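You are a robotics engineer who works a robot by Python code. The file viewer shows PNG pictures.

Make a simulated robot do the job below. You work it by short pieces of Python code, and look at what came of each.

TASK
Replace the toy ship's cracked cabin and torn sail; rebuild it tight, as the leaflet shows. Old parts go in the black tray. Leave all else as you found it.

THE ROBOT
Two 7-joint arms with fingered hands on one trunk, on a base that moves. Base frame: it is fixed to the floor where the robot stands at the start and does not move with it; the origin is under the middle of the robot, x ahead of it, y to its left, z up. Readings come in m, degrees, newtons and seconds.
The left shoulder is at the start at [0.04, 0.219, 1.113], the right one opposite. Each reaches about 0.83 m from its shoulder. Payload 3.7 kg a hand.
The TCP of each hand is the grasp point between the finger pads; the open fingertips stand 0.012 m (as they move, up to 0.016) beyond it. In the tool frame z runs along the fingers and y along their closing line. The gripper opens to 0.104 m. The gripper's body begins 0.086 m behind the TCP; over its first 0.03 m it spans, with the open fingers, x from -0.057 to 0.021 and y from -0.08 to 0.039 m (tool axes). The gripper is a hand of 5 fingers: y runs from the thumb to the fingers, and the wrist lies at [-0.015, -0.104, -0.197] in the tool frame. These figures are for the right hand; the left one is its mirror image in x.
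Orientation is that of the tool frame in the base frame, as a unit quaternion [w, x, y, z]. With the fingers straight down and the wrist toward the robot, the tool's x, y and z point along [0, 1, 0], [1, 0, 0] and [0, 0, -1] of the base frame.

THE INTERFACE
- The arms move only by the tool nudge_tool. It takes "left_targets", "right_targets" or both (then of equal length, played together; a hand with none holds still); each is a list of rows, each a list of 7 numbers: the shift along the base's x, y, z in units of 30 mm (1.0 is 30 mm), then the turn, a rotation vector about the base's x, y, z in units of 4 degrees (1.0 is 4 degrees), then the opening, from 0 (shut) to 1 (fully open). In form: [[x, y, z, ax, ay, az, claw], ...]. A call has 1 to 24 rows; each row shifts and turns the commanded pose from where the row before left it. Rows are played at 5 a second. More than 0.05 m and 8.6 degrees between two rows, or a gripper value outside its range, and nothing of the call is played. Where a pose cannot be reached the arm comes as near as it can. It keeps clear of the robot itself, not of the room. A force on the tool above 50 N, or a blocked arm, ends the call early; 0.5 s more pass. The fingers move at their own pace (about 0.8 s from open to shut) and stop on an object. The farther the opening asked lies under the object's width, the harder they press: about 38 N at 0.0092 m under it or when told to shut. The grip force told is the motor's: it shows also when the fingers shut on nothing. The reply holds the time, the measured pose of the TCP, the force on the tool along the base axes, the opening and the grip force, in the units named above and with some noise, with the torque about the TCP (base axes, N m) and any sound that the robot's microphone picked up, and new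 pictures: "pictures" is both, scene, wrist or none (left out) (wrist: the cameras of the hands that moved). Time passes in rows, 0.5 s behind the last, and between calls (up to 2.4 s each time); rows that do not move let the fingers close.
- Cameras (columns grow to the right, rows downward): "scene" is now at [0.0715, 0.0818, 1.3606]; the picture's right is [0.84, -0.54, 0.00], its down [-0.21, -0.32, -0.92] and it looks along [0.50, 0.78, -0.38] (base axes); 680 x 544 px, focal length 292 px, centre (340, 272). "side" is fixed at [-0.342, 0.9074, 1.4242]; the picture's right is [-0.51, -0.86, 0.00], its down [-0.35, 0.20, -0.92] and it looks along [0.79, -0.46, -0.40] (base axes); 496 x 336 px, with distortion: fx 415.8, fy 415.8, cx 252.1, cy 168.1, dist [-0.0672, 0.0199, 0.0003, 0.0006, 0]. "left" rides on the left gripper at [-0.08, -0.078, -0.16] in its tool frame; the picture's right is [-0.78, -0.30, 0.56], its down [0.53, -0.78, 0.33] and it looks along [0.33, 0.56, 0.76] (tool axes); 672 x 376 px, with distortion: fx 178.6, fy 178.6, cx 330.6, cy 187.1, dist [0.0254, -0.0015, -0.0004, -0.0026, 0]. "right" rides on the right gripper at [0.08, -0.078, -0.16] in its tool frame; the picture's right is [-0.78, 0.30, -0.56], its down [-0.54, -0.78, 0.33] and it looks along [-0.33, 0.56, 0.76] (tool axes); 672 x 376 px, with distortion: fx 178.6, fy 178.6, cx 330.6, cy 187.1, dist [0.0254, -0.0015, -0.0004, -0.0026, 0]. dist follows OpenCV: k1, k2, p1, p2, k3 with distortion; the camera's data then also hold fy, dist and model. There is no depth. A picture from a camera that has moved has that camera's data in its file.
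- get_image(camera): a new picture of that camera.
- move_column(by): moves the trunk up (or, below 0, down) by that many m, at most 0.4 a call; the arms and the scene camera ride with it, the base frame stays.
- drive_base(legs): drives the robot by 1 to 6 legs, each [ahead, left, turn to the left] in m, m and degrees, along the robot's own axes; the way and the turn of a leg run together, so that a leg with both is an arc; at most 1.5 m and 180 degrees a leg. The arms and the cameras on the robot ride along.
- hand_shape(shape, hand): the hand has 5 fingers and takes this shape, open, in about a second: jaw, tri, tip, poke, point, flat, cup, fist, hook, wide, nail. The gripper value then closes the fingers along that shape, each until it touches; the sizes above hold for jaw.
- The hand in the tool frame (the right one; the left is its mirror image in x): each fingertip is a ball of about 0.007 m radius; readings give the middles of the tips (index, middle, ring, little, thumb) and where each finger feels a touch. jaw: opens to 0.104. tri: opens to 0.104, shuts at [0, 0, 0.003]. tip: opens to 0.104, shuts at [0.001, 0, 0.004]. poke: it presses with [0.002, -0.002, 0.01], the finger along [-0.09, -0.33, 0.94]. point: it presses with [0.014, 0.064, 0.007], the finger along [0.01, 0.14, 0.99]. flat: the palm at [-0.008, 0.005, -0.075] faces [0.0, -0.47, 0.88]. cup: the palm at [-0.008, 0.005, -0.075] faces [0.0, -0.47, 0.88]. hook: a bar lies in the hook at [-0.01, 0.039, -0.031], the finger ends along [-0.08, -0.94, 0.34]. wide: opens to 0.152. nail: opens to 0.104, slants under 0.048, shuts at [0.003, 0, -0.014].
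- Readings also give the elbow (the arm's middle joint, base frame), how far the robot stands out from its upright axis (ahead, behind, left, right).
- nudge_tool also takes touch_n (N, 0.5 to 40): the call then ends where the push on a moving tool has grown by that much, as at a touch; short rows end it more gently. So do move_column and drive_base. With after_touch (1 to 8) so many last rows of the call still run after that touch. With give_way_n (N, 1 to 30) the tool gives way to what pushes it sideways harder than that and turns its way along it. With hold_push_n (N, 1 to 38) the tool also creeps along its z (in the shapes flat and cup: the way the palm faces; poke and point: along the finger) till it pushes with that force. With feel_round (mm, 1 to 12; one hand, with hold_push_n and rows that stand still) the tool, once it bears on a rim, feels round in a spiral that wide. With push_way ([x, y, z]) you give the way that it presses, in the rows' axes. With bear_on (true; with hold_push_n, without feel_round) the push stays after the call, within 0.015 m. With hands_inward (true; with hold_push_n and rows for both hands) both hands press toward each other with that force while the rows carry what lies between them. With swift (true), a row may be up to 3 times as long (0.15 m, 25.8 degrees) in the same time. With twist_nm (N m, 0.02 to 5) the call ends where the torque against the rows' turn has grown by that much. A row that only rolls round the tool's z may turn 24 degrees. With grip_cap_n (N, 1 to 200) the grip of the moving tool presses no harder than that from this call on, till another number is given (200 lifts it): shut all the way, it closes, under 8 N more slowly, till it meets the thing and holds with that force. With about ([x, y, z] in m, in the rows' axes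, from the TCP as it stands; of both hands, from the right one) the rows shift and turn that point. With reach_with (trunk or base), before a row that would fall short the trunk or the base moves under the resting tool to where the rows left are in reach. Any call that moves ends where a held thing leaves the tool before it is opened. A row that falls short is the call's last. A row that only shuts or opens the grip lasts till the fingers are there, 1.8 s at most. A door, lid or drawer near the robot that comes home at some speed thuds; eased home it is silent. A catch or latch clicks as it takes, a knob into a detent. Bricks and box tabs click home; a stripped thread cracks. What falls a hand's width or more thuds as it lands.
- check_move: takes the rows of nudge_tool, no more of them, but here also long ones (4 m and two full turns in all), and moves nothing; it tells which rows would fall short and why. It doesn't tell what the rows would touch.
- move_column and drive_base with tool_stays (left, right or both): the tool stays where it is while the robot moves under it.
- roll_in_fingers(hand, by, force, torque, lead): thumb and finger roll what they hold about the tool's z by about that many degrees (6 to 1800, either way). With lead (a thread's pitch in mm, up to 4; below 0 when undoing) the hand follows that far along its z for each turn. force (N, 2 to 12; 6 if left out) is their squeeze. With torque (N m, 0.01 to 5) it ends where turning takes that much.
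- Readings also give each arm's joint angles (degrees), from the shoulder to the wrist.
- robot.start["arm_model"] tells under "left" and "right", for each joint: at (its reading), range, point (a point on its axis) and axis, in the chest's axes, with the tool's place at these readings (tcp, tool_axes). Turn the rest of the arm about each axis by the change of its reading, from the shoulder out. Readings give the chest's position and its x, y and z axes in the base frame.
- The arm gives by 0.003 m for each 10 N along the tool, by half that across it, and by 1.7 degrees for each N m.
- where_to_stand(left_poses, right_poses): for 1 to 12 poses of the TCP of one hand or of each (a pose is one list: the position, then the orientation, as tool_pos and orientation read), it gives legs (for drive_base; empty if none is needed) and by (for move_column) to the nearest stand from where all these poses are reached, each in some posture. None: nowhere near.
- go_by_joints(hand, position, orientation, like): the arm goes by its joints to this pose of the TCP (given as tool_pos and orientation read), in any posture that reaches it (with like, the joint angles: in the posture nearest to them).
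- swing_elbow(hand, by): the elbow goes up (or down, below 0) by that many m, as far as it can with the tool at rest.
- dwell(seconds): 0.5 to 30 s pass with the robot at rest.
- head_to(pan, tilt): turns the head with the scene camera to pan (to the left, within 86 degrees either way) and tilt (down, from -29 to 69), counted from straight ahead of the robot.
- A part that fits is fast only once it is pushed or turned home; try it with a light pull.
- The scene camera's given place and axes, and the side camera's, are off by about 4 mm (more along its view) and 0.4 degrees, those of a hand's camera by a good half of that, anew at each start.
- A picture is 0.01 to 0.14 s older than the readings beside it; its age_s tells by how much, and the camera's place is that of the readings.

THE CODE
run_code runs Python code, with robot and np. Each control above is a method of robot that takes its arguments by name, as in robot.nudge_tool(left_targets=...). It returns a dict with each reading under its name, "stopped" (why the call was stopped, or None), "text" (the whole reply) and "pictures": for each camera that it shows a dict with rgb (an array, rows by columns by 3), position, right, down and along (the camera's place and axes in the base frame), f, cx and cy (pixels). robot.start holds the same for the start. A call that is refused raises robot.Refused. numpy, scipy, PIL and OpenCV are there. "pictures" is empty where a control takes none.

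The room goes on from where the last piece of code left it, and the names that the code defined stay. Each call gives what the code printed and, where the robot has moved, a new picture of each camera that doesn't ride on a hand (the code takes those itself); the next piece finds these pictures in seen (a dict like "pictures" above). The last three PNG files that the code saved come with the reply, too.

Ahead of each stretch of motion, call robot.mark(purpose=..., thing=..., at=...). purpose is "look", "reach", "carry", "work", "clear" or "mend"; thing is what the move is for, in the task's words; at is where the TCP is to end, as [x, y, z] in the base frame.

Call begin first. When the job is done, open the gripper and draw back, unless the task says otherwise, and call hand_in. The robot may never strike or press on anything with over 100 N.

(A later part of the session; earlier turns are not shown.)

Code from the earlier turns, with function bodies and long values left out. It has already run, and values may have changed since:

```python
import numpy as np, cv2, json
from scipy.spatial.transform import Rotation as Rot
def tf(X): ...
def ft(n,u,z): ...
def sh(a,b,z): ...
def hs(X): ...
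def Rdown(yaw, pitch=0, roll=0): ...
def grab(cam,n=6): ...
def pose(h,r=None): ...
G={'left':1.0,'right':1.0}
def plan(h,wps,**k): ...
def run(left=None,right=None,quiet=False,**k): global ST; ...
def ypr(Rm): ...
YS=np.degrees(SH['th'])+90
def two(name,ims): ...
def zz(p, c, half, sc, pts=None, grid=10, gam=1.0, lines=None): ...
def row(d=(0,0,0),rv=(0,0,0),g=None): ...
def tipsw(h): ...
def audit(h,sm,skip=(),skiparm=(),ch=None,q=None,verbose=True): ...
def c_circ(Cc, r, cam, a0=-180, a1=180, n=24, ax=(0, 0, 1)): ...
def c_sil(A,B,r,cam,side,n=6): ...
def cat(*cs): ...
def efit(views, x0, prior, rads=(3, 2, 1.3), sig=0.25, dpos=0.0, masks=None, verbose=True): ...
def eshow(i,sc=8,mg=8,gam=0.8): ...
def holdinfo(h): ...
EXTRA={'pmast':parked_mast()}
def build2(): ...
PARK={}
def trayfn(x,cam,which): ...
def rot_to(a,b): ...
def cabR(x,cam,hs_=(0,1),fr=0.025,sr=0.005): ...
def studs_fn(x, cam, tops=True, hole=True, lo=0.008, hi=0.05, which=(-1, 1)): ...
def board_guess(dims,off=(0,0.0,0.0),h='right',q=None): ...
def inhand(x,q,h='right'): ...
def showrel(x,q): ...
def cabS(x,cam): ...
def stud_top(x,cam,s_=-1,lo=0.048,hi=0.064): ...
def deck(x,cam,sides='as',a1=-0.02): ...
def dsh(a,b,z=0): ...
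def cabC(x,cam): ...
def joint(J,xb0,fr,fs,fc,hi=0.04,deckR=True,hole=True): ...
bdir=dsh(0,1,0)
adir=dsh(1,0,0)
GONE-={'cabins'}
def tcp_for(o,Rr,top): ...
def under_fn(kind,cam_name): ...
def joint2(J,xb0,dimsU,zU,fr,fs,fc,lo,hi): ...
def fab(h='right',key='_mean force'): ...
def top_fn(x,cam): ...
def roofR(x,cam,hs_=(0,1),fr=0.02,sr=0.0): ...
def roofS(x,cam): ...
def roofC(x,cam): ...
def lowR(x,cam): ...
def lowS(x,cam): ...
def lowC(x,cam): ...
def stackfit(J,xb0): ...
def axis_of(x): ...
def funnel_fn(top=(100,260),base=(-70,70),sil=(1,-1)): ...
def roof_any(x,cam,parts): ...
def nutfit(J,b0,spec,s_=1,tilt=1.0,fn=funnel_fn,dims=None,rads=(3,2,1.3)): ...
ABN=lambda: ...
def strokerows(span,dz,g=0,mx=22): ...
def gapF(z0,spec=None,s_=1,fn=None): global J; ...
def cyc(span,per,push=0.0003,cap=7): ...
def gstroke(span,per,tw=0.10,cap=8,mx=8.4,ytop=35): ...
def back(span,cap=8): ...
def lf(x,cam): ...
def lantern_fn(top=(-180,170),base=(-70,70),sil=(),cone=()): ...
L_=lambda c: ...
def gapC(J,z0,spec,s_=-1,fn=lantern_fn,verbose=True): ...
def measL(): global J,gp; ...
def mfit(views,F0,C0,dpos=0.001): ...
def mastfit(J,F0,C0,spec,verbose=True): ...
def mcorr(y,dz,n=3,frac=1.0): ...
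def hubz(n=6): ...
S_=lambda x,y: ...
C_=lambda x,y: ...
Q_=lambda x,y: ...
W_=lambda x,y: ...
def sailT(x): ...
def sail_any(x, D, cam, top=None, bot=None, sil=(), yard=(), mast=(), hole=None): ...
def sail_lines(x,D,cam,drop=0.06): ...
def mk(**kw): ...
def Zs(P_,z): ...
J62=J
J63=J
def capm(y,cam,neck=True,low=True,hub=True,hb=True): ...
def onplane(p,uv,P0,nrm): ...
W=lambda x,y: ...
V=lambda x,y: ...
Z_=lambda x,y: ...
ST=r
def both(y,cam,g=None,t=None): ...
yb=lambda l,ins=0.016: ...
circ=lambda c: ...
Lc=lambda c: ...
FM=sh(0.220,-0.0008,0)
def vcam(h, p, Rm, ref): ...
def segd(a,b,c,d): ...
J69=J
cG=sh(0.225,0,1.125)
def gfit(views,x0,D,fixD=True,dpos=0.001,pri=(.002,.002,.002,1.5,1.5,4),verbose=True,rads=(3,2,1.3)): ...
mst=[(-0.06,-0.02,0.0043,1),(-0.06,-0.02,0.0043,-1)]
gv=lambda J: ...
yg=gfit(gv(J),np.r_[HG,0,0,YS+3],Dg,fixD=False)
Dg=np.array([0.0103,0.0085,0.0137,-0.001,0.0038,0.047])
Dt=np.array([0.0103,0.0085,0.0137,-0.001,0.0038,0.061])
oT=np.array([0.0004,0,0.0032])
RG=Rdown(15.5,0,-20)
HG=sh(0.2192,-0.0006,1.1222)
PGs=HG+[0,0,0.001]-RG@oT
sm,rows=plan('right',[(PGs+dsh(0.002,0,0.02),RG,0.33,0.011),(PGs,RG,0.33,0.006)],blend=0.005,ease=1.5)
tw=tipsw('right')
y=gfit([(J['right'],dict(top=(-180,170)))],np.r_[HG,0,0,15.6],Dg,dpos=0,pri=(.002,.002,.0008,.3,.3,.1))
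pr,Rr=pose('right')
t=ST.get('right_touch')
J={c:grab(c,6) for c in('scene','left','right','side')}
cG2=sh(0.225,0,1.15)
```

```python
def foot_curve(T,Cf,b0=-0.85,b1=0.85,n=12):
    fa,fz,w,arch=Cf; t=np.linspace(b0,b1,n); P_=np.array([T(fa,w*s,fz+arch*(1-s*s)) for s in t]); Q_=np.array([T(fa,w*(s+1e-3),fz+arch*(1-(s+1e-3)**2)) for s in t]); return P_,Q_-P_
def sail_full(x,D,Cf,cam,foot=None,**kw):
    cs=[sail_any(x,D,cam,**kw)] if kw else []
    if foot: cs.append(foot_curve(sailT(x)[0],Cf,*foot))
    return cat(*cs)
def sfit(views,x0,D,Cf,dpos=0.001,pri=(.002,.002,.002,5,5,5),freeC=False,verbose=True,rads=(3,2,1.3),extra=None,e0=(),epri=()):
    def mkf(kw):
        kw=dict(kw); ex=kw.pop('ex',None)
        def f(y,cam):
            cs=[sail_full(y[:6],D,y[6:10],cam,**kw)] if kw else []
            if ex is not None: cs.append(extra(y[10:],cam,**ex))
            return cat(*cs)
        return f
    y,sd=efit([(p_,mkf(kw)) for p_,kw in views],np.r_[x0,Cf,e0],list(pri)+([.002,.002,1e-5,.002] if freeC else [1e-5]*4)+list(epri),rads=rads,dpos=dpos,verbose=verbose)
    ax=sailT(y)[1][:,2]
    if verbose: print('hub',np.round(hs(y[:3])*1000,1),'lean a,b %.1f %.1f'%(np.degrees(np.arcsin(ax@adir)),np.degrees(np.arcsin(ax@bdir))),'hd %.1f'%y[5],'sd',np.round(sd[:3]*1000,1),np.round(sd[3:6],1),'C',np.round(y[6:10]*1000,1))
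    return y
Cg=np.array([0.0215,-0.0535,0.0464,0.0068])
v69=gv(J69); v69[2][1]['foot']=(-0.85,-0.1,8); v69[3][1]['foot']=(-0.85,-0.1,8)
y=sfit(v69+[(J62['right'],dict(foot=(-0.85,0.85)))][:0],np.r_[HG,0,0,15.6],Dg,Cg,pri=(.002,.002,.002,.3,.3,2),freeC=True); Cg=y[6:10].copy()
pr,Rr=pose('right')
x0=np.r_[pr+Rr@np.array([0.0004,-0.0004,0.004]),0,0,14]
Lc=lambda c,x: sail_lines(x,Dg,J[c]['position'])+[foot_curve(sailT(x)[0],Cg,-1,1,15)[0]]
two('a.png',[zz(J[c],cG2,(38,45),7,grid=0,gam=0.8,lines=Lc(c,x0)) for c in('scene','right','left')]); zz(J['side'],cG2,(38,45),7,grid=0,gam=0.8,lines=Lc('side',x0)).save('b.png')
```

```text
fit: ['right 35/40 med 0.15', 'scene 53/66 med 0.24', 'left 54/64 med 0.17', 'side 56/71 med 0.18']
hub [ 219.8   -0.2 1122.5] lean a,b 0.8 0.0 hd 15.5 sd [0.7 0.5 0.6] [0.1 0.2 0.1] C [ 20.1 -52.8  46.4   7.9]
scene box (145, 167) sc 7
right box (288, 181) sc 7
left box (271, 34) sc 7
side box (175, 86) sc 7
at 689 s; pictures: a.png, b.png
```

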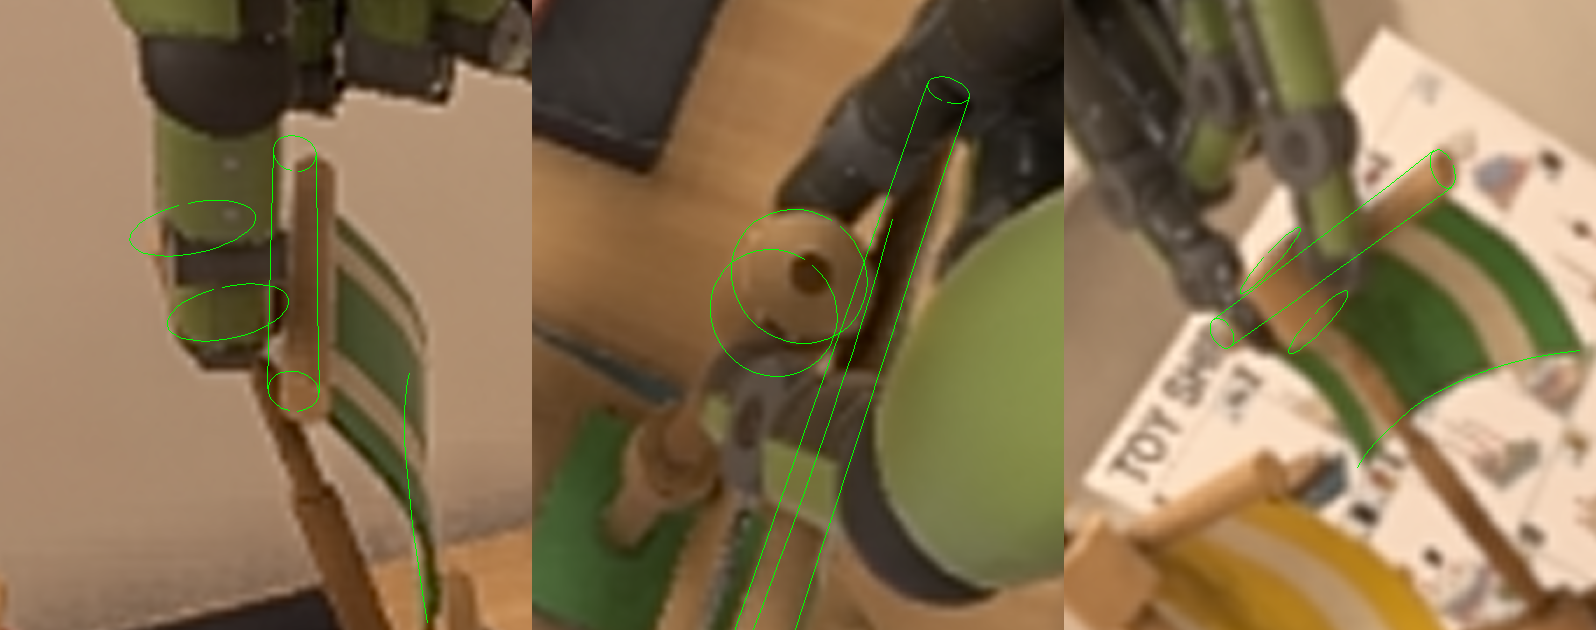

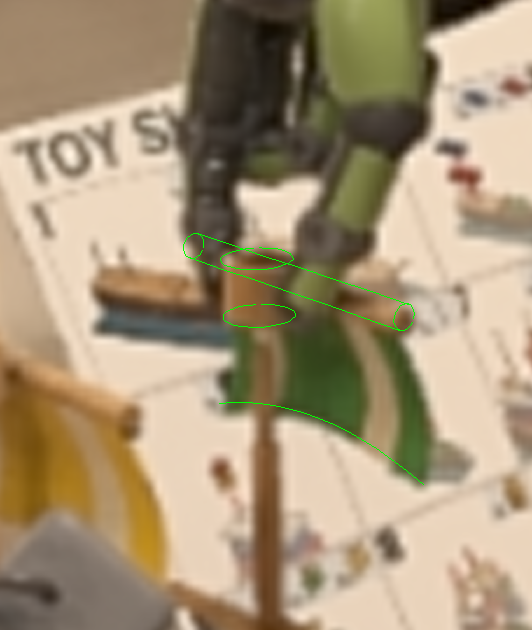

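```python
hv=lambda J:[(J['right'],dict(top=(-180,170),hole=0.0036,yard=[(0.012,0.036,1),(0.0,0.02,-1)])),
 (J['scene'],dict(yard=[(-0.044,0.044,1),(-0.044,0.044,-1)])),
 (J['left'],dict(bot=(-70,50),yard=[(-0.044,-0.025,1),(-0.044,-0.025,-1)],foot=(-0.85,-0.1,8))),
 (J['side'],dict(top=(-80,0),bot=(-70,20),yard=[(-0.044,-0.03,1),(-0.044,-0.03,-1)],foot=(-0.85,0.2,10)))]
x0[:3]+=dsh(0.002,0,-0.0005)
y=sfit(hv(J),x0,Dg,Cg); two('a.png',[eshow(i,7) for i in range(4)])
hubR=y[:3]-efit.y[10:13]; oS=Rr.T@(hubR-pr); RS_=Rr.T@sailT(y)[1]; print('hub in tool',oS, np.round(efit.y[10:]*1000,1))
def peg_fn(y,cam,sh_=True,pin=True,base=True,body_=True,tip=False):
    # x,y,z shoulder, body r, pin r, pin height
    S=np.array(y[:3]); cs=[]
    if sh_: cs.append(c_circ(S,y[3],cam,-110,110,12))
    if body_: cs+=[c_sil(S-[0,0,0.03],S-[0,0,0.004],y[3],cam,s_,6) for s_ in(1,-1)]
    if base: cs.append(c_circ(np.r_[S[:2],0.856],y[3],cam,-70,70,8))
    if pin: cs+=[c_sil(S+[0,0,0.005],S+[0,0,y[5]-0.003],y[4],cam,s_,3) for s_ in(1,-1)]
    return cat(*cs)
P3=ft(0.5185,0.083,0.906)
two('b.png',[zz(j,P3-[0,0,0.012],(20,22),10,grid=5,gam=0.8,pts=[P3,P3+[0,0,0.014]]) for j in(J['scene'],J63['right'],J63['left'],J['side'])])
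```

```text
fit: ['right 29/38 med 0.32', 'scene 8/14 med 0.47', 'left 30/32 med 0.24', 'side 31/46 med 0.24']
hub [ 221.1   -0.4 1161.9] lean a,b 3.4 -0.1 hd 14.8 sd [0.9 0.6 0.7] [0.3 0.3 0.2] C [ 20.1 -52.8  46.4   7.9]
hub in tool [-0.0016  0.0015  0.0055] [-0.1 -0.8  1.3  0.  -0.  -0.3 -0.3  1.1 -0.5  0.1 -0.4 -0.3]
scene box (370, 264) sc 10
right box (272, 202) sc 10
left box (541, 95) sc 10
side box (291, 169) sc 10
at 689 s; pictures: a.png, b.png
```

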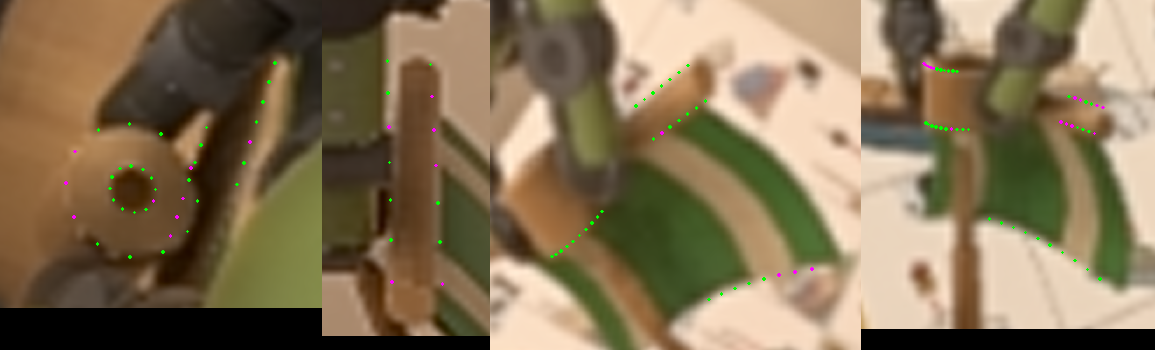

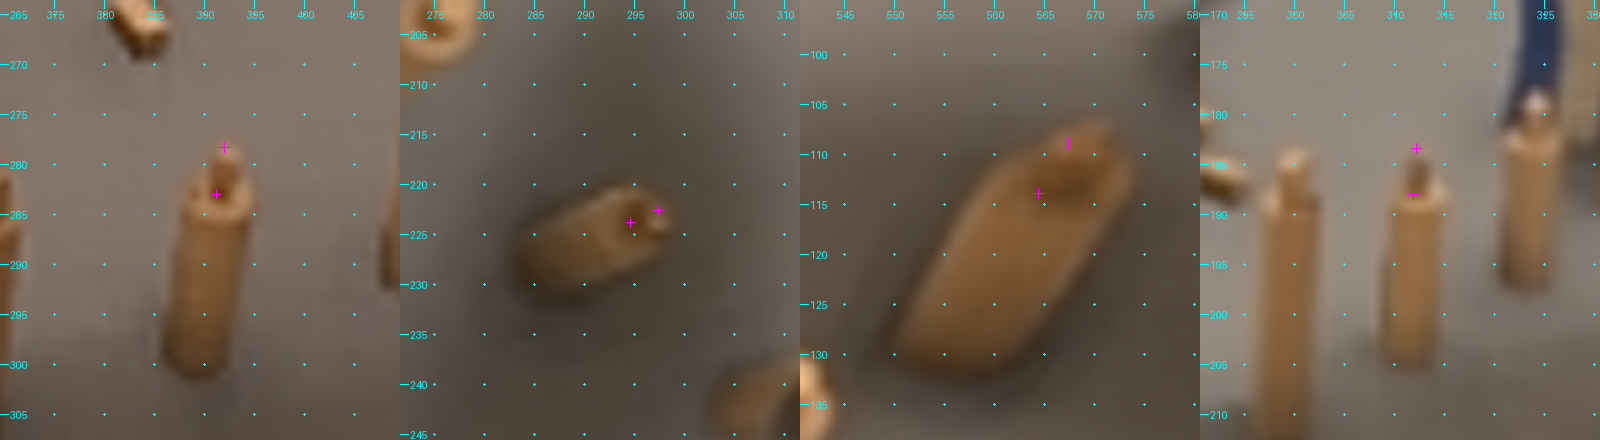

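```python
yp,sd=efit([(J['scene'],peg_fn),(J['side'],lambda y,cam: peg_fn(y,cam,sh_=False)),(J63['right'],lambda y,cam: peg_fn(y,cam,sh_=False,pin=False)),(J62['right'],lambda y,cam: peg_fn(y,cam,sh_=False,pin=False))],np.r_[P3,0.008,0.003,0.014],[.003,.003,.002,.001,.0004,1e-5],dpos=0.001)
print(tf(yp[:3]),yp[3:]*1000,sd[:3]*1000,np.round(efit.y[6:]*1000,1))
P3=yp[:3].copy(); P3r=P3-(efit.y[12:15]+efit.y[15:18])/2*[1,1,0]
def hand_for(hub,hd,oS=None,RS=None):
    oS=globals()['oS'] if oS is None else oS; RS=RS_ if RS is None else RS
    R_=Rot.from_euler('z',hd-90,degrees=True).as_matrix()@RS.T; return np.array(hub)-R_@oS,R_
pr,Rr=pose('right')
PP,RP=hand_for(P3r+[0,0,0.014+0.0085+0.007],17); print(tf(PP),ypr(RP))
wps=[(pr+dsh(0.02,0,0.012),Rr,0,0.02),(sh(0.33,0.0,1.16),None,0),(PP+[0,0,0.075]+ft(0,0.02,0)-ft(0,0,0),RP,0),(PP+[0,0,0.025],RP,0,0.025),(PP,RP,0,0.012)]
sm,rows=plan('right',wps,v=0.033,blend=0.03); ok=audit('right',sm,skip=('green','foremast')); print(ok,[np.round(tf(s[0]),3).tolist() for s in sm])
if ok:
    r=run(right=rows,grip_cap_n=13); holdinfo('right')
    J={c:grab(c,6) for c in('scene','left','right','side')}; J71=J
    cP=P3+[0,0,0.015]
    two('c.png',[zz(J['scene'],cP,(30,35),9,grid=0,gam=0.8),zz(J['right'],cP,(35,35),9,grid=0,gam=0.8),zz(J['side'],cP,(30,35),9,grid=0,gam=0.8)])
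```

```text
fit: ['scene 36/38 med 0.09', 'side 26/26 med 0.08', 'right 18/20 med 0.05', 'right 18/20 med 0.06']
[0.5169 0.0838 0.9063] [ 7.8524  3.0906 14.    ] [0.6469 0.5408 0.4681] [-0.4  0.3 -0.4  0.1 -0.4  0.6 -0.2  0.  -0.2  0.7  0.1  0.2]
[0.5151 0.0837 0.9416] [ 17.72  -0.2  -16.69]
right 19 rows; hand (0.011, 'middle', 'pegs', 18) arm (0.163, 'fore2', 'newsail', 18) ikerr 0.0000 q [  66   83  -64  116 -101   53 -140] margin [66 44 82 26 57 21 31] elbow [ 0.15 -0.12  1.11]
True [[0.543, 0.422, 1.168], [0.542, 0.412, 1.174], [0.54, 0.387, 1.174], [0.539, 0.356, 1.168], [0.537, 0.326, 1.161], [0.535, 0.298, 1.147], [0.532, 0.271, 1.13], [0.53, 0.245, 1.112], [0.527, 0.219, 1.094], [0.524, 0.193, 1.077], [0.522, 0.166, 1.059], [0.519, 0.14, 1.041], [0.516, 0.115, 1.023], [0.515, 0.099, 1.003], [0.515, 0.09, 0.981], [0.515, 0.084, 0.963], [0.515, 0.084, 0.951], [0.515, 0.084, 0.944], [0.515, 0.084, 0.942]]
right t 693.8 p [0.4633 0.2372 0.9425] ship [ 0.564  -0.007   0.9425] ypr [ 17.59   0.13 -16.77] F [0.0, -0.4, 0.3] T [-0.02, 0.01, 0.02] gap 0.0139 grip 6.4 q [64.0, 82.8, -62.7, 115.8, -100.9, 53.3, -140.0] elb [ 0.149 -0.119  1.113]
  tips [[0.0008, 0.0153, 0.0041], [-0.0076, -0.0027, -0.0585], [0.0007, -0.0168, 0.0029]] touch [[-0.0004, 0.0106, 0.0033], None, None, None, [-0.0003, -0.0105, 0.003]] meanF None
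scene box (361, 243) sc 9
right box (286, 190) sc 9
side box (282, 148) sc 9
at 694 s; pictures: scene, side, c.png
```

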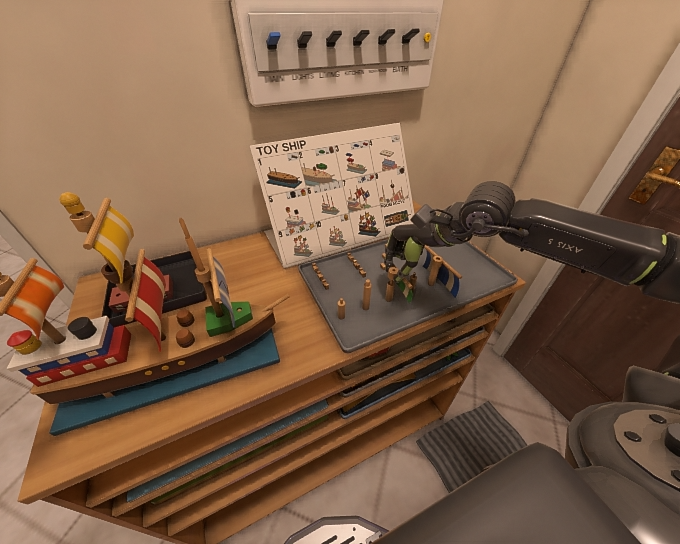

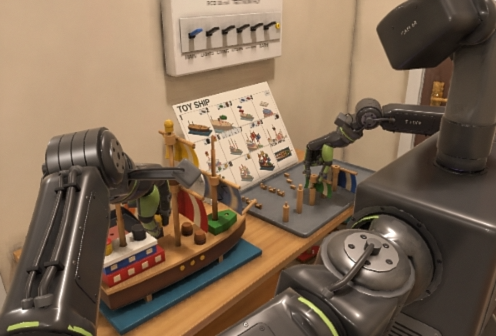

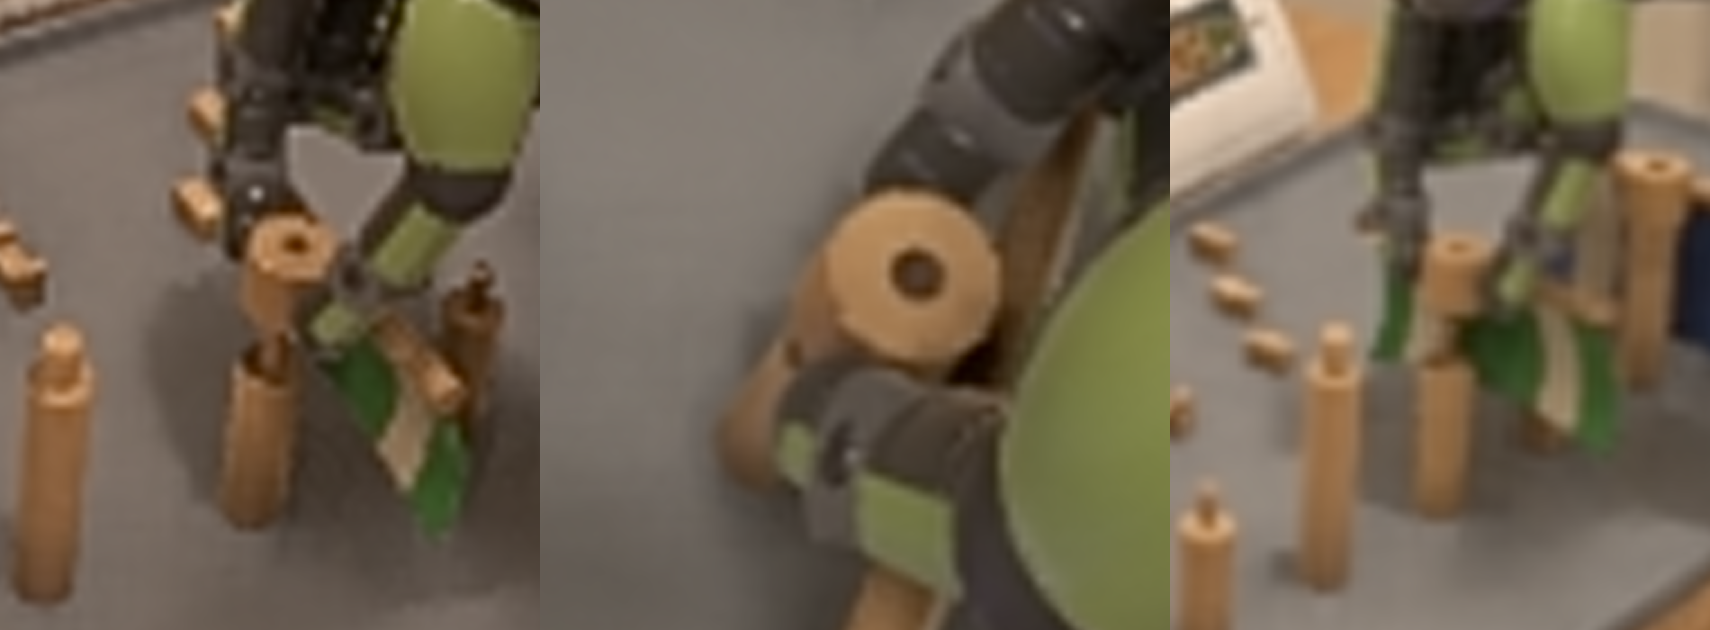

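```python
def pegx(e,cam,sh_=None,sil=(1,-1),base=(-70,70),pin=False):
    S=np.array(e[:3]); cs=[]; r=0.00785
    if sh_: cs.append(c_circ(S,r,cam,*sh_,8))
    cs+=[c_sil(S-[0,0,0.042],S-[0,0,0.006],r,cam,s_,6) for s_ in sil]
    if base: cs.append(c_circ(np.r_[S[:2],S[2]-0.0503],r,cam,*base,8))
    if pin: cs+=[c_sil(S+[0,0,0.004],S+[0,0,0.011],0.003,cam,s_,3) for s_ in(1,-1)]
    return cat(*cs)
pr,Rr=pose('right'); x0=np.r_[pr+Rr@oS,0,0,17]
pv=lambda J:[(J['right'],dict(top=(-180,170),hole=0.0036,yard=[(0.012,0.036,1),(0.012,0.03,-1),(-0.044,-0.036,1),(-0.044,-0.036,-1)],ex=dict(sil=(-1,),base=(-85,10)))),
 (J['scene'],dict(top=(-170,30),hole=0.0036,bot=(-70,10),sil=(-1,),yard=[(-0.044,-0.025,1),(-0.044,-0.025,-1)],foot=(-0.85,0.0,8),ex=dict(sh_=(-80,80)))),
 (J['side'],dict(top=(-170,30),bot=(-70,20),sil=(-1,),foot=(-0.85,-0.1,8),ex=dict()))]
y=sfit(pv(J),x0,Dg,Cg,extra=pegx,e0=P3,epri=[.001,.001,.0007]); two('a.png',[eshow(i,9) for i in range(3)])
T_,R_=sailT(y); dB=T_(0,0,-0.0085)-(y[10:13]+[0,0,0.014]); print('hub bottom - pin top (a,b,z)',np.round([dB@adir*1000,dB@bdir*1000,dB[2]*1000],2),np.round(efit.y[13:]*1000,1))
```

```text
fit: ['right 54/66 med 0.19', 'scene 73/88 med 0.19', 'side 49/54 med 0.15']
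hub [562.8  -5.7 937.4] lean a,b 1.2 0.6 hd 14.7 sd [0.7 0.5 0.6] [0.3 0.7 0.2] C [ 20.1 -52.8  46.4   7.9]
hub bottom - pin top (a,b,z) [-1.31 -2.49  9.12] [-0.7 -0.1  1.6 -0.2  0.2 -0.5  0.2  0.1 -0.1]
at 694 s; pictures: a.png
```

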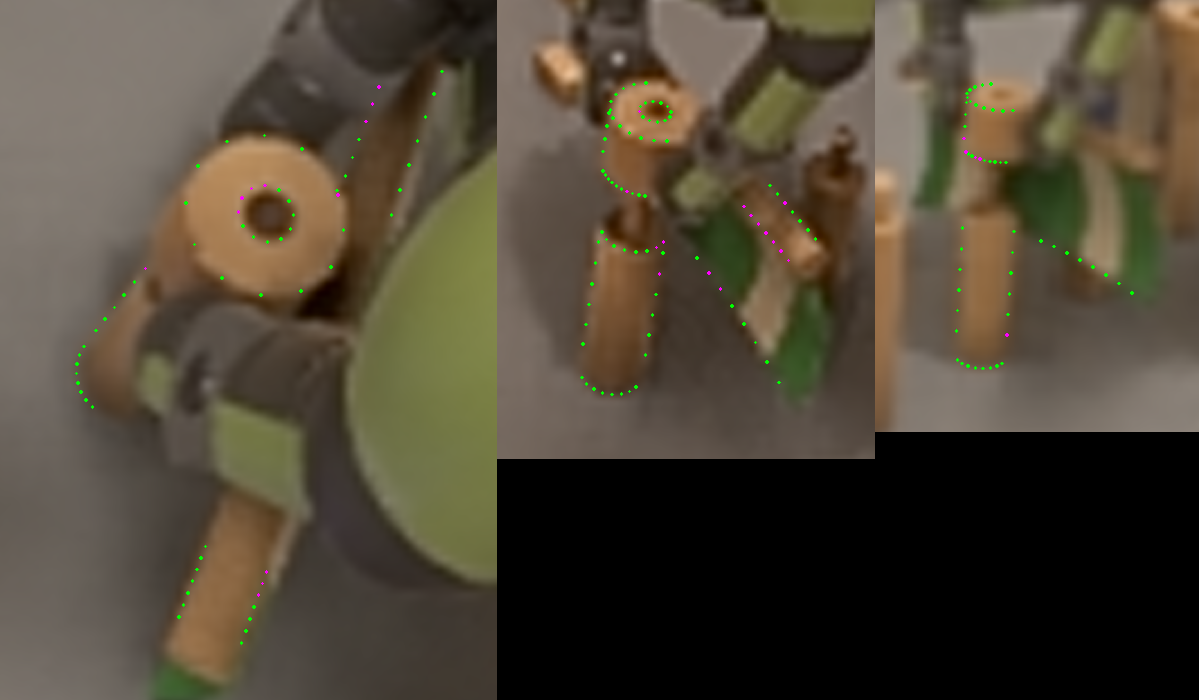

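```python
def scorr(y,target,dz,n=3,frac=0.7):
    pr,Rr=pose('right'); T_,R_=sailT(y); B=T_(0,0,-0.0085)
    rv=np.degrees(Rot.from_matrix(rot_to(R_[:,2],np.array([0,0,1.]))).as_rotvec())*frac
    d=np.array(target)-B; d[2]=dz
    return [row(d/n,rv/n,0)]*n,[float(v) for v in Rr@oS+[0,0,-0.0085]]
rows,ab=scorr(y,y[10:13],-0.006)
run(right=rows,about=ab)
J={c:grab(c,6) for c in('scene','right','side')}
x0=y[:6].copy(); x0[:2]=y[10:12]; x0[2]-=0.006; x0[3:5]=0
y=sfit(pv(J),x0,Dg,Cg,extra=pegx,e0=P3,epri=[.001,.001,.0007]); two('b.png',[eshow(i,9) for i in range(3)])
T_,R_=sailT(y); dB=T_(0,0,-0.0085)-(y[10:13]+[0,0,0.014]); print('hub bottom - pin top (a,b,z)',np.round([dB@adir*1000,dB@bdir*1000,dB[2]*1000],2))
```

```text
right t 694.9 p [0.4667 0.2379 0.9344] ship [ 0.5641 -0.0036  0.9344] ypr [ 17.53   0.34 -16.07] F [-0.3, -0.3, 0.3] T [-0.03, 0.0, -0.02] gap 0.0155 grip 6.2 q [63.3, 82.4, -63.1, 115.5, -102.3, 52.6, -139.9] elb [ 0.153 -0.122  1.109]
fit: ['right 55/66 med 0.17', 'scene 79/88 med 0.17', 'side 51/54 med 0.17']
hub [563.9  -3.  931.9] lean a,b 0.4 -0.4 hd 10.9 sd [0.6 0.5 0.6] [0.2 0.6 0.2] C [ 20.1 -52.8  46.4   7.9]
hub bottom - pin top (a,b,z) [-0.07  0.62  3.36]
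at 695 s; pictures: scene, side, b.png
```

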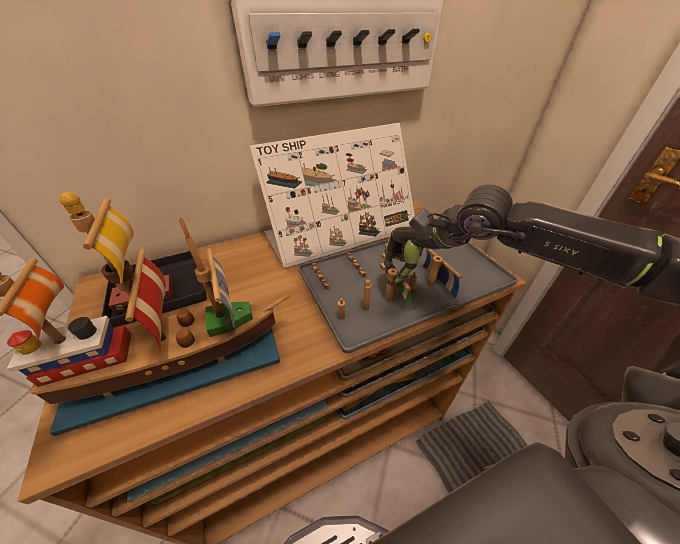

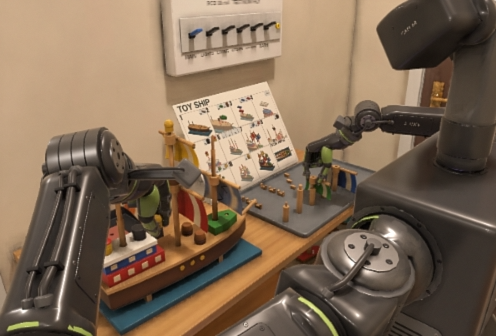

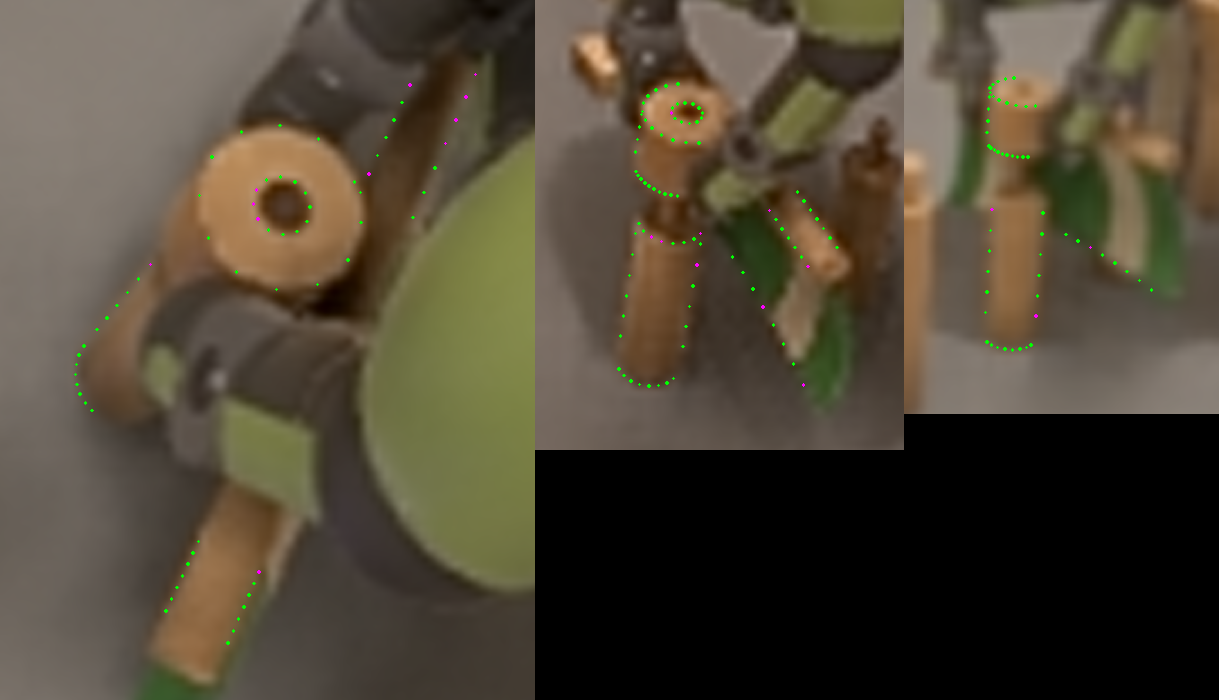

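```python
rows=[row(dsh(0,-0.0005,-0.002),g=0)]+[row((0,0,-0.002),g=0)]*8+[row((0,0,-0.001),g=0)]
r=run(right=rows,touch_n=2.0,grip_cap_n=10); holdinfo('right'); print(fab('right'))
J={c:grab(c,6) for c in('scene','right','side')}
two('c.png',[zz(J['scene'],cP,(30,35),9,grid=0,gam=0.8),zz(J['right'],cP,(35,35),9,grid=0,gam=0.8),zz(J['side'],cP,(30,35),9,grid=0,gam=0.8)])
```

```text
right t 697.6 p [0.4662 0.2378 0.9176] ship [ 0.5641 -0.0041  0.9176] ypr [ 17.53   0.34 -16.07] F [-0.6, -0.6, 0.1] T [0.01, 0.03, -0.04] gap 0.0167 grip 5.7 q [61.3, 82.3, -64.3, 115.4, -104.4, 50.0, -139.2] elb [ 0.153 -0.119  1.109]
  STOPPED: stopped in row 10 (right hand): the force on the tool changed by as much as was asked; the commanded pose now lies on the row's line, as far along as the tool got
  extra {'stopped in row 10 (right hand)': "the force on the tool changed by as much as was asked; the commanded pose now lies on the row's line, as far along as the tool got"}
  tips [[0.0006, 0.0149, 0.0045], [-0.0079, -0.0029, -0.0565], [0.0003, -0.017, 0.0032]] touch [[-0.0017, 0.0097, 0.0044], None, None, None, [0.0001, -0.0107, 0.0032]] meanF None
[ 0.44 -0.73  0.1 ]
scene box (361, 243) sc 9
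right box (292, 185) sc 9
side box (282, 148) sc 9
at 698 s; pictures: scene, side, c.png
```

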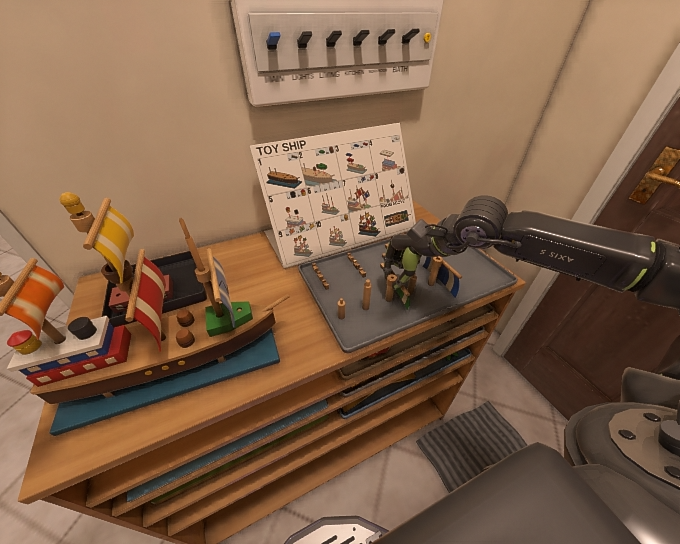

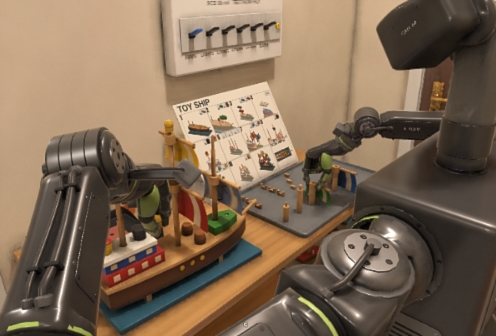

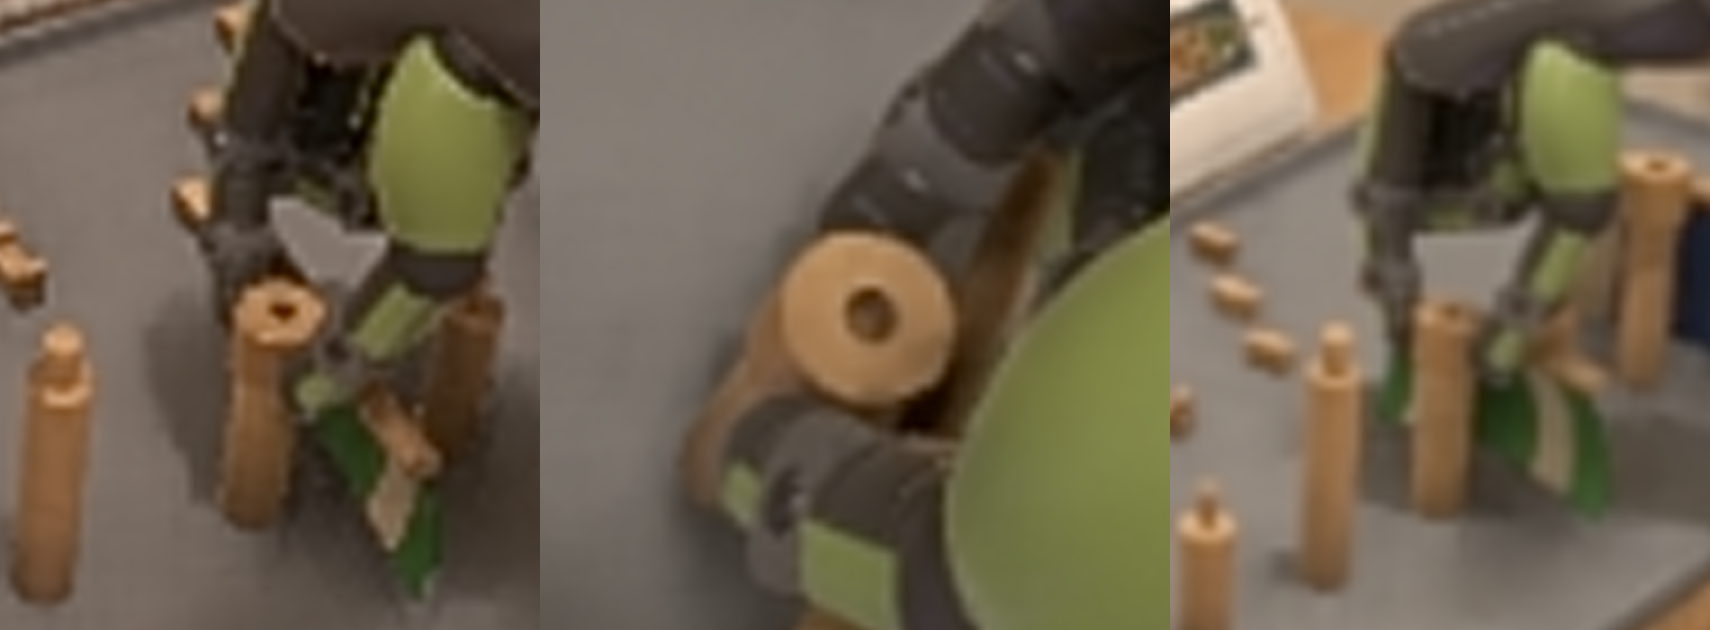

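```python
pr,Rr=pose('right'); PARK['green']=(pr.copy(),Rr.copy())
GONE.add('green')
EXTRA['pgreen']=np.array([list(P3+dsh(0.0137,b,0.0075))+[0.004] for b in np.arange(-0.047,0.048,0.008)]+[list(P3+dsh(0.022,b,z))+[0.004] for b in np.arange(-0.045,0.046,0.01) for z in(-0.01,-0.025,-0.04)]+[list(P3+[0,0,0.0085])+[0.012]])
OB=build2(); print(OB['foremast'][:,2].max())
RT=Rdown(YS+1,0,-30); HT=Zs(FM,1.045); oT=np.array([0.0012,0,0.0042])
PT=HT-RT@oT
robot.mark(purpose='reach',thing='torn sail',at=[float(v) for v in PT])
G['right']=0.33
wps=[(pr+dsh(0.004,0,0.035),Rr,0.33,0.018),(ft(0.52,0.17,1.03),Rdown(16,0,-24),0.33),(PT+dsh(0.065,0,0.065),RT,0.33),(PT+dsh(0.014,0,0.03),RT,0.33,0.02)]
sm,rows=plan('right',wps,v=0.035,blend=0.025); ok=audit('right',sm[2:],skip=()); print(ok)
if ok:
    r=run(right=[row(g=0.33)]+rows)
    J={c:grab(c,6) for c in('scene','left','right','side')}; J72=J
    cT_=sh(0.225,0,1.05)
    two('a.png',[zz(J['scene'],cT_,(40,45),8,grid=0,gam=0.8),zz(J['right'],cT_,(50,45),8,grid=0,gam=0.8)])
    two('b.png',[zz(J['left'],cT_,(40,45),8,grid=0,gam=0.8),zz(J['side'],cT_,(40,45),8,grid=0,gam=0.8)])
else: G['right']=0.0
```

```text
1.145
right 15 rows; hand (0.012, 'index', 'foremast', 14) arm (0.14, 'fore2', 'foremast', 14) ikerr 0.0000 q [  87   30  -64  113 -118   82  -89] margin [81 53 83 24 46 32 32] elbow [0.38 0.04 1.12]
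True
right t 703.0 p [0.3908 0.5553 1.0776] ship [ 0.2378 -0.0006  1.0776] ypr [ 15.06  -0.03 -29.76] F [-0.1, 0.0, 0.5] T [0.0, 0.0, 0.0] gap 0.0357 grip 0.2 q [86.3, 31.2, -63.7, 113.6, -117.7, 82.3, -89.9] elb [0.375 0.038 1.126]
scene box (166, 225) sc 8
right box (263, 182) sc 8
left box (300, 75) sc 8
side box (175, 131) sc 8
at 703 s; pictures: scene, side, a.png, b.png
```

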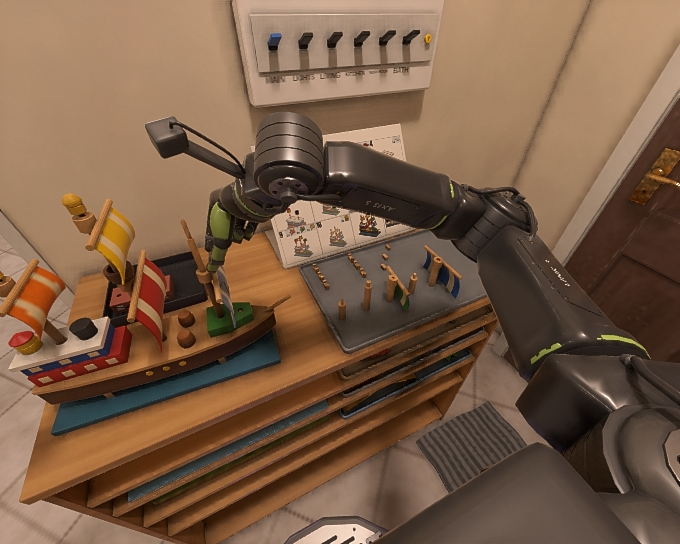

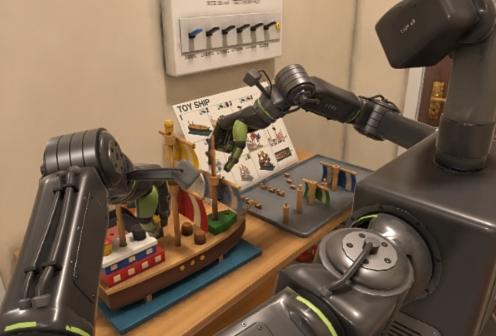

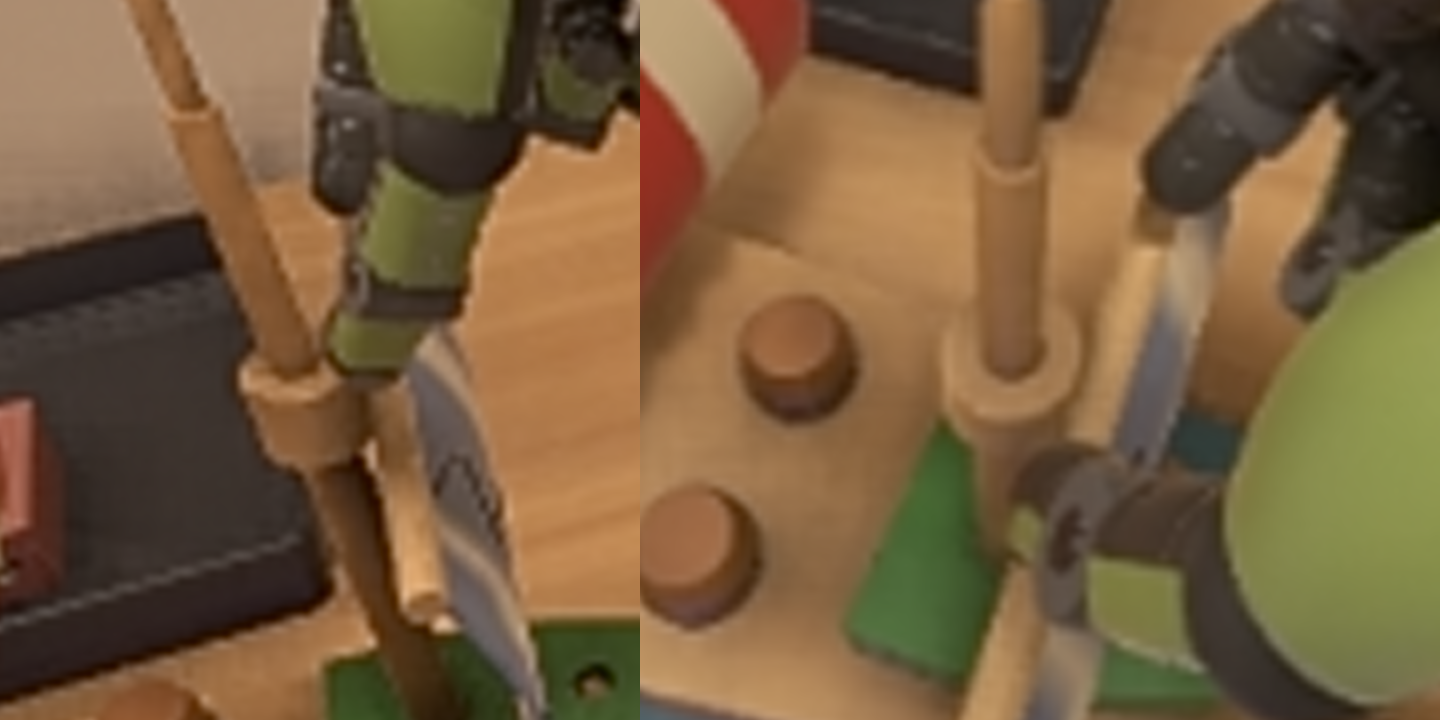

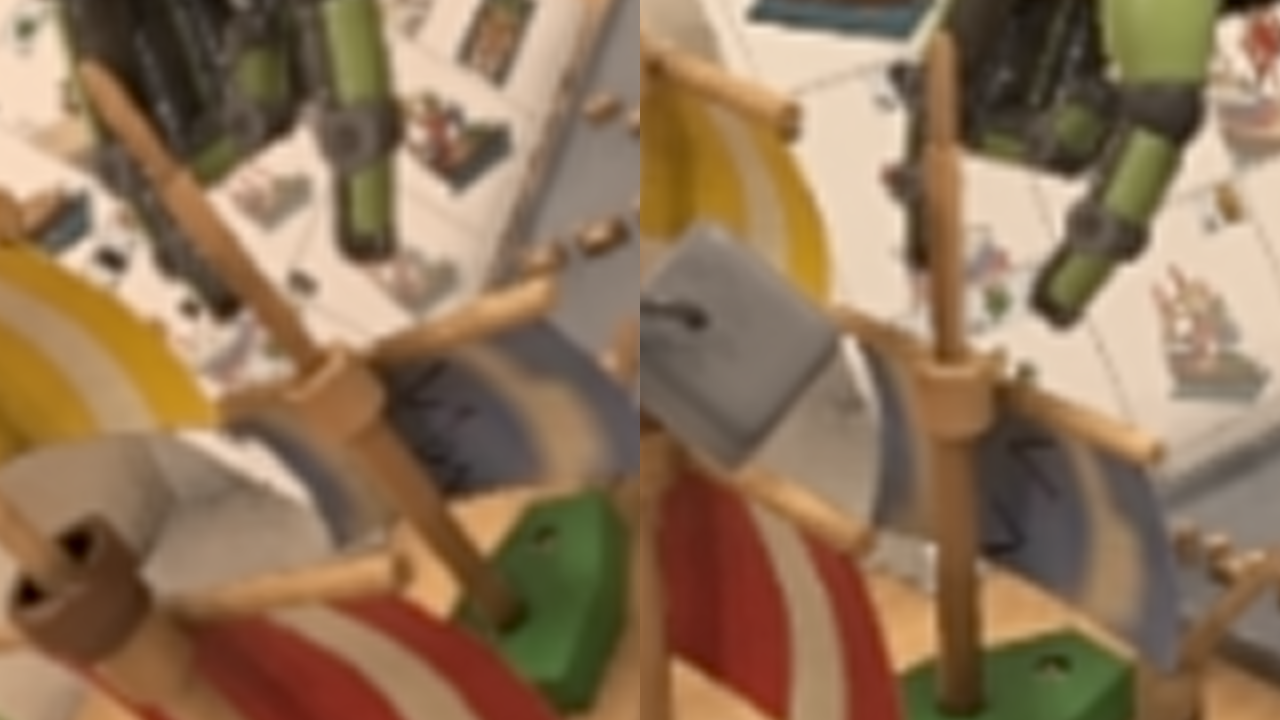

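```python
Cb=np.array([0.021,-0.067,0.0605,0.009])
def mastx(e,cam,mid=None,pin=None,low=None,step=False,tip=False):
    # e: x,y at z=1.10, lean x,y (mm per 100 mm -> unitless), r mid, r pin, z step, z top
    P_=lambda z: np.array([e[0]+e[2]*(z-1.10),e[1]+e[3]*(z-1.10),z]); cs=[]
    if mid: cs+=[c_sil(P_(mid[0]),P_(mid[1]),e[4],cam,s_,7) for s_ in(mid[2:] or (1,-1))]
    if pin: cs+=[c_sil(P_(pin[0]),P_(pin[1]),e[5],cam,s_,6) for s_ in(pin[2:] or (1,-1))]
    if low: cs+=[c_sil(P_(low[0]),P_(low[1]),0.0058,cam,s_,7) for s_ in(low[2:] or (1,-1))]
    if step: cs.append(c_circ(P_(e[6]),e[4],cam,-70,70,6))
    if tip: cs.append(c_circ(P_(e[7]),0.0015,cam,140,220,3))
    return cat(*cs)
EM=np.r_[FM[:2],0,0,0.0043,0.0029,1.1137,1.143]
tv=[(J['right'],dict(top=(-150,150),yard=[(0.0,0.04,1),(0.0,0.04,-1),(-0.058,-0.04,1),(-0.058,-0.04,-1)],ex=dict(mid=(1.065,1.11),pin=(1.118,1.136),step=True))),
 (J['scene'],dict(top=(-120,30),bot=(-70,50),sil=(-1,),yard=[(-0.058,-0.025,1),(-0.058,-0.025,-1)],ex=dict(mid=(1.065,1.11),pin=(1.118,1.136),low=(0.96,1.02,-1),step=True,tip=True))),
 (J['left'],dict(top=(-70,70),bot=(-70,70),sil=(1,-1),yard=[(-0.058,-0.018,1),(-0.058,-0.018,-1)],foot=(-0.85,-0.2,8),ex=dict(mid=(1.065,1.11),pin=(1.118,1.136),low=(0.96,1.02),tip=True))),
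 (J['side'],dict(top=(-70,70),bot=(-70,70),sil=(1,-1),yard=[(-0.058,-0.018,1),(-0.058,-0.018,-1)],foot=(-0.85,-0.1,8),ex=dict(mid=(1.065,1.11),pin=(1.118,1.136),low=(0.96,1.02))))]
y=sfit(tv,np.r_[HT,0,0,YS+2],Dt,Cb,pri=(.002,.002,.002,.7,.7,4),freeC=True,extra=mastx,e0=EM,epri=[.002,.002,.01,.01,.0004,.0004,.002,.002])
Cb=y[6:10].copy(); EM=y[10:18].copy(); print('mast at 1.10',hs(np.r_[EM[:2],1.1]),'lean',np.round(np.degrees([np.r_[EM[2:4],0]@adir,np.r_[EM[2:4],0]@bdir]),2),EM[4:]*1000,np.round(efit.y[18:]*1000,1))
two('c.png',[eshow(i,5) for i in range(4)])
HTr=y[:3]-efit.y[18:21]*0.7; hdT=y[5]; print(hs(HTr))
```

```text
fit: ['right 62/72 med 0.15', 'scene 73/82 med 0.12', 'left 65/95 med 0.21', 'side 72/92 med 0.19']
hub [ 219.6   -1.4 1045.5] lean a,b 1.2 0.2 hd 16.6 sd [0.7 0.5 0.6] [0.4 0.4 0.1] C [ 19.3 -68.8  60.5   7.5]
mast at 1.10 [ 0.2197 -0.0012  1.1   ] lean [ 0.33 -0.2 ] [   4.3992    3.0094 1116.6256 1143.4739] [ 0.6 -0.5 -0.7 -0.3  0.3  0.8  0.5  0.2 -0.9 -0.4 -0.1 -0.3]
[ 0.2192 -0.0017  1.046 ]
at 703 s; pictures: c.png
```

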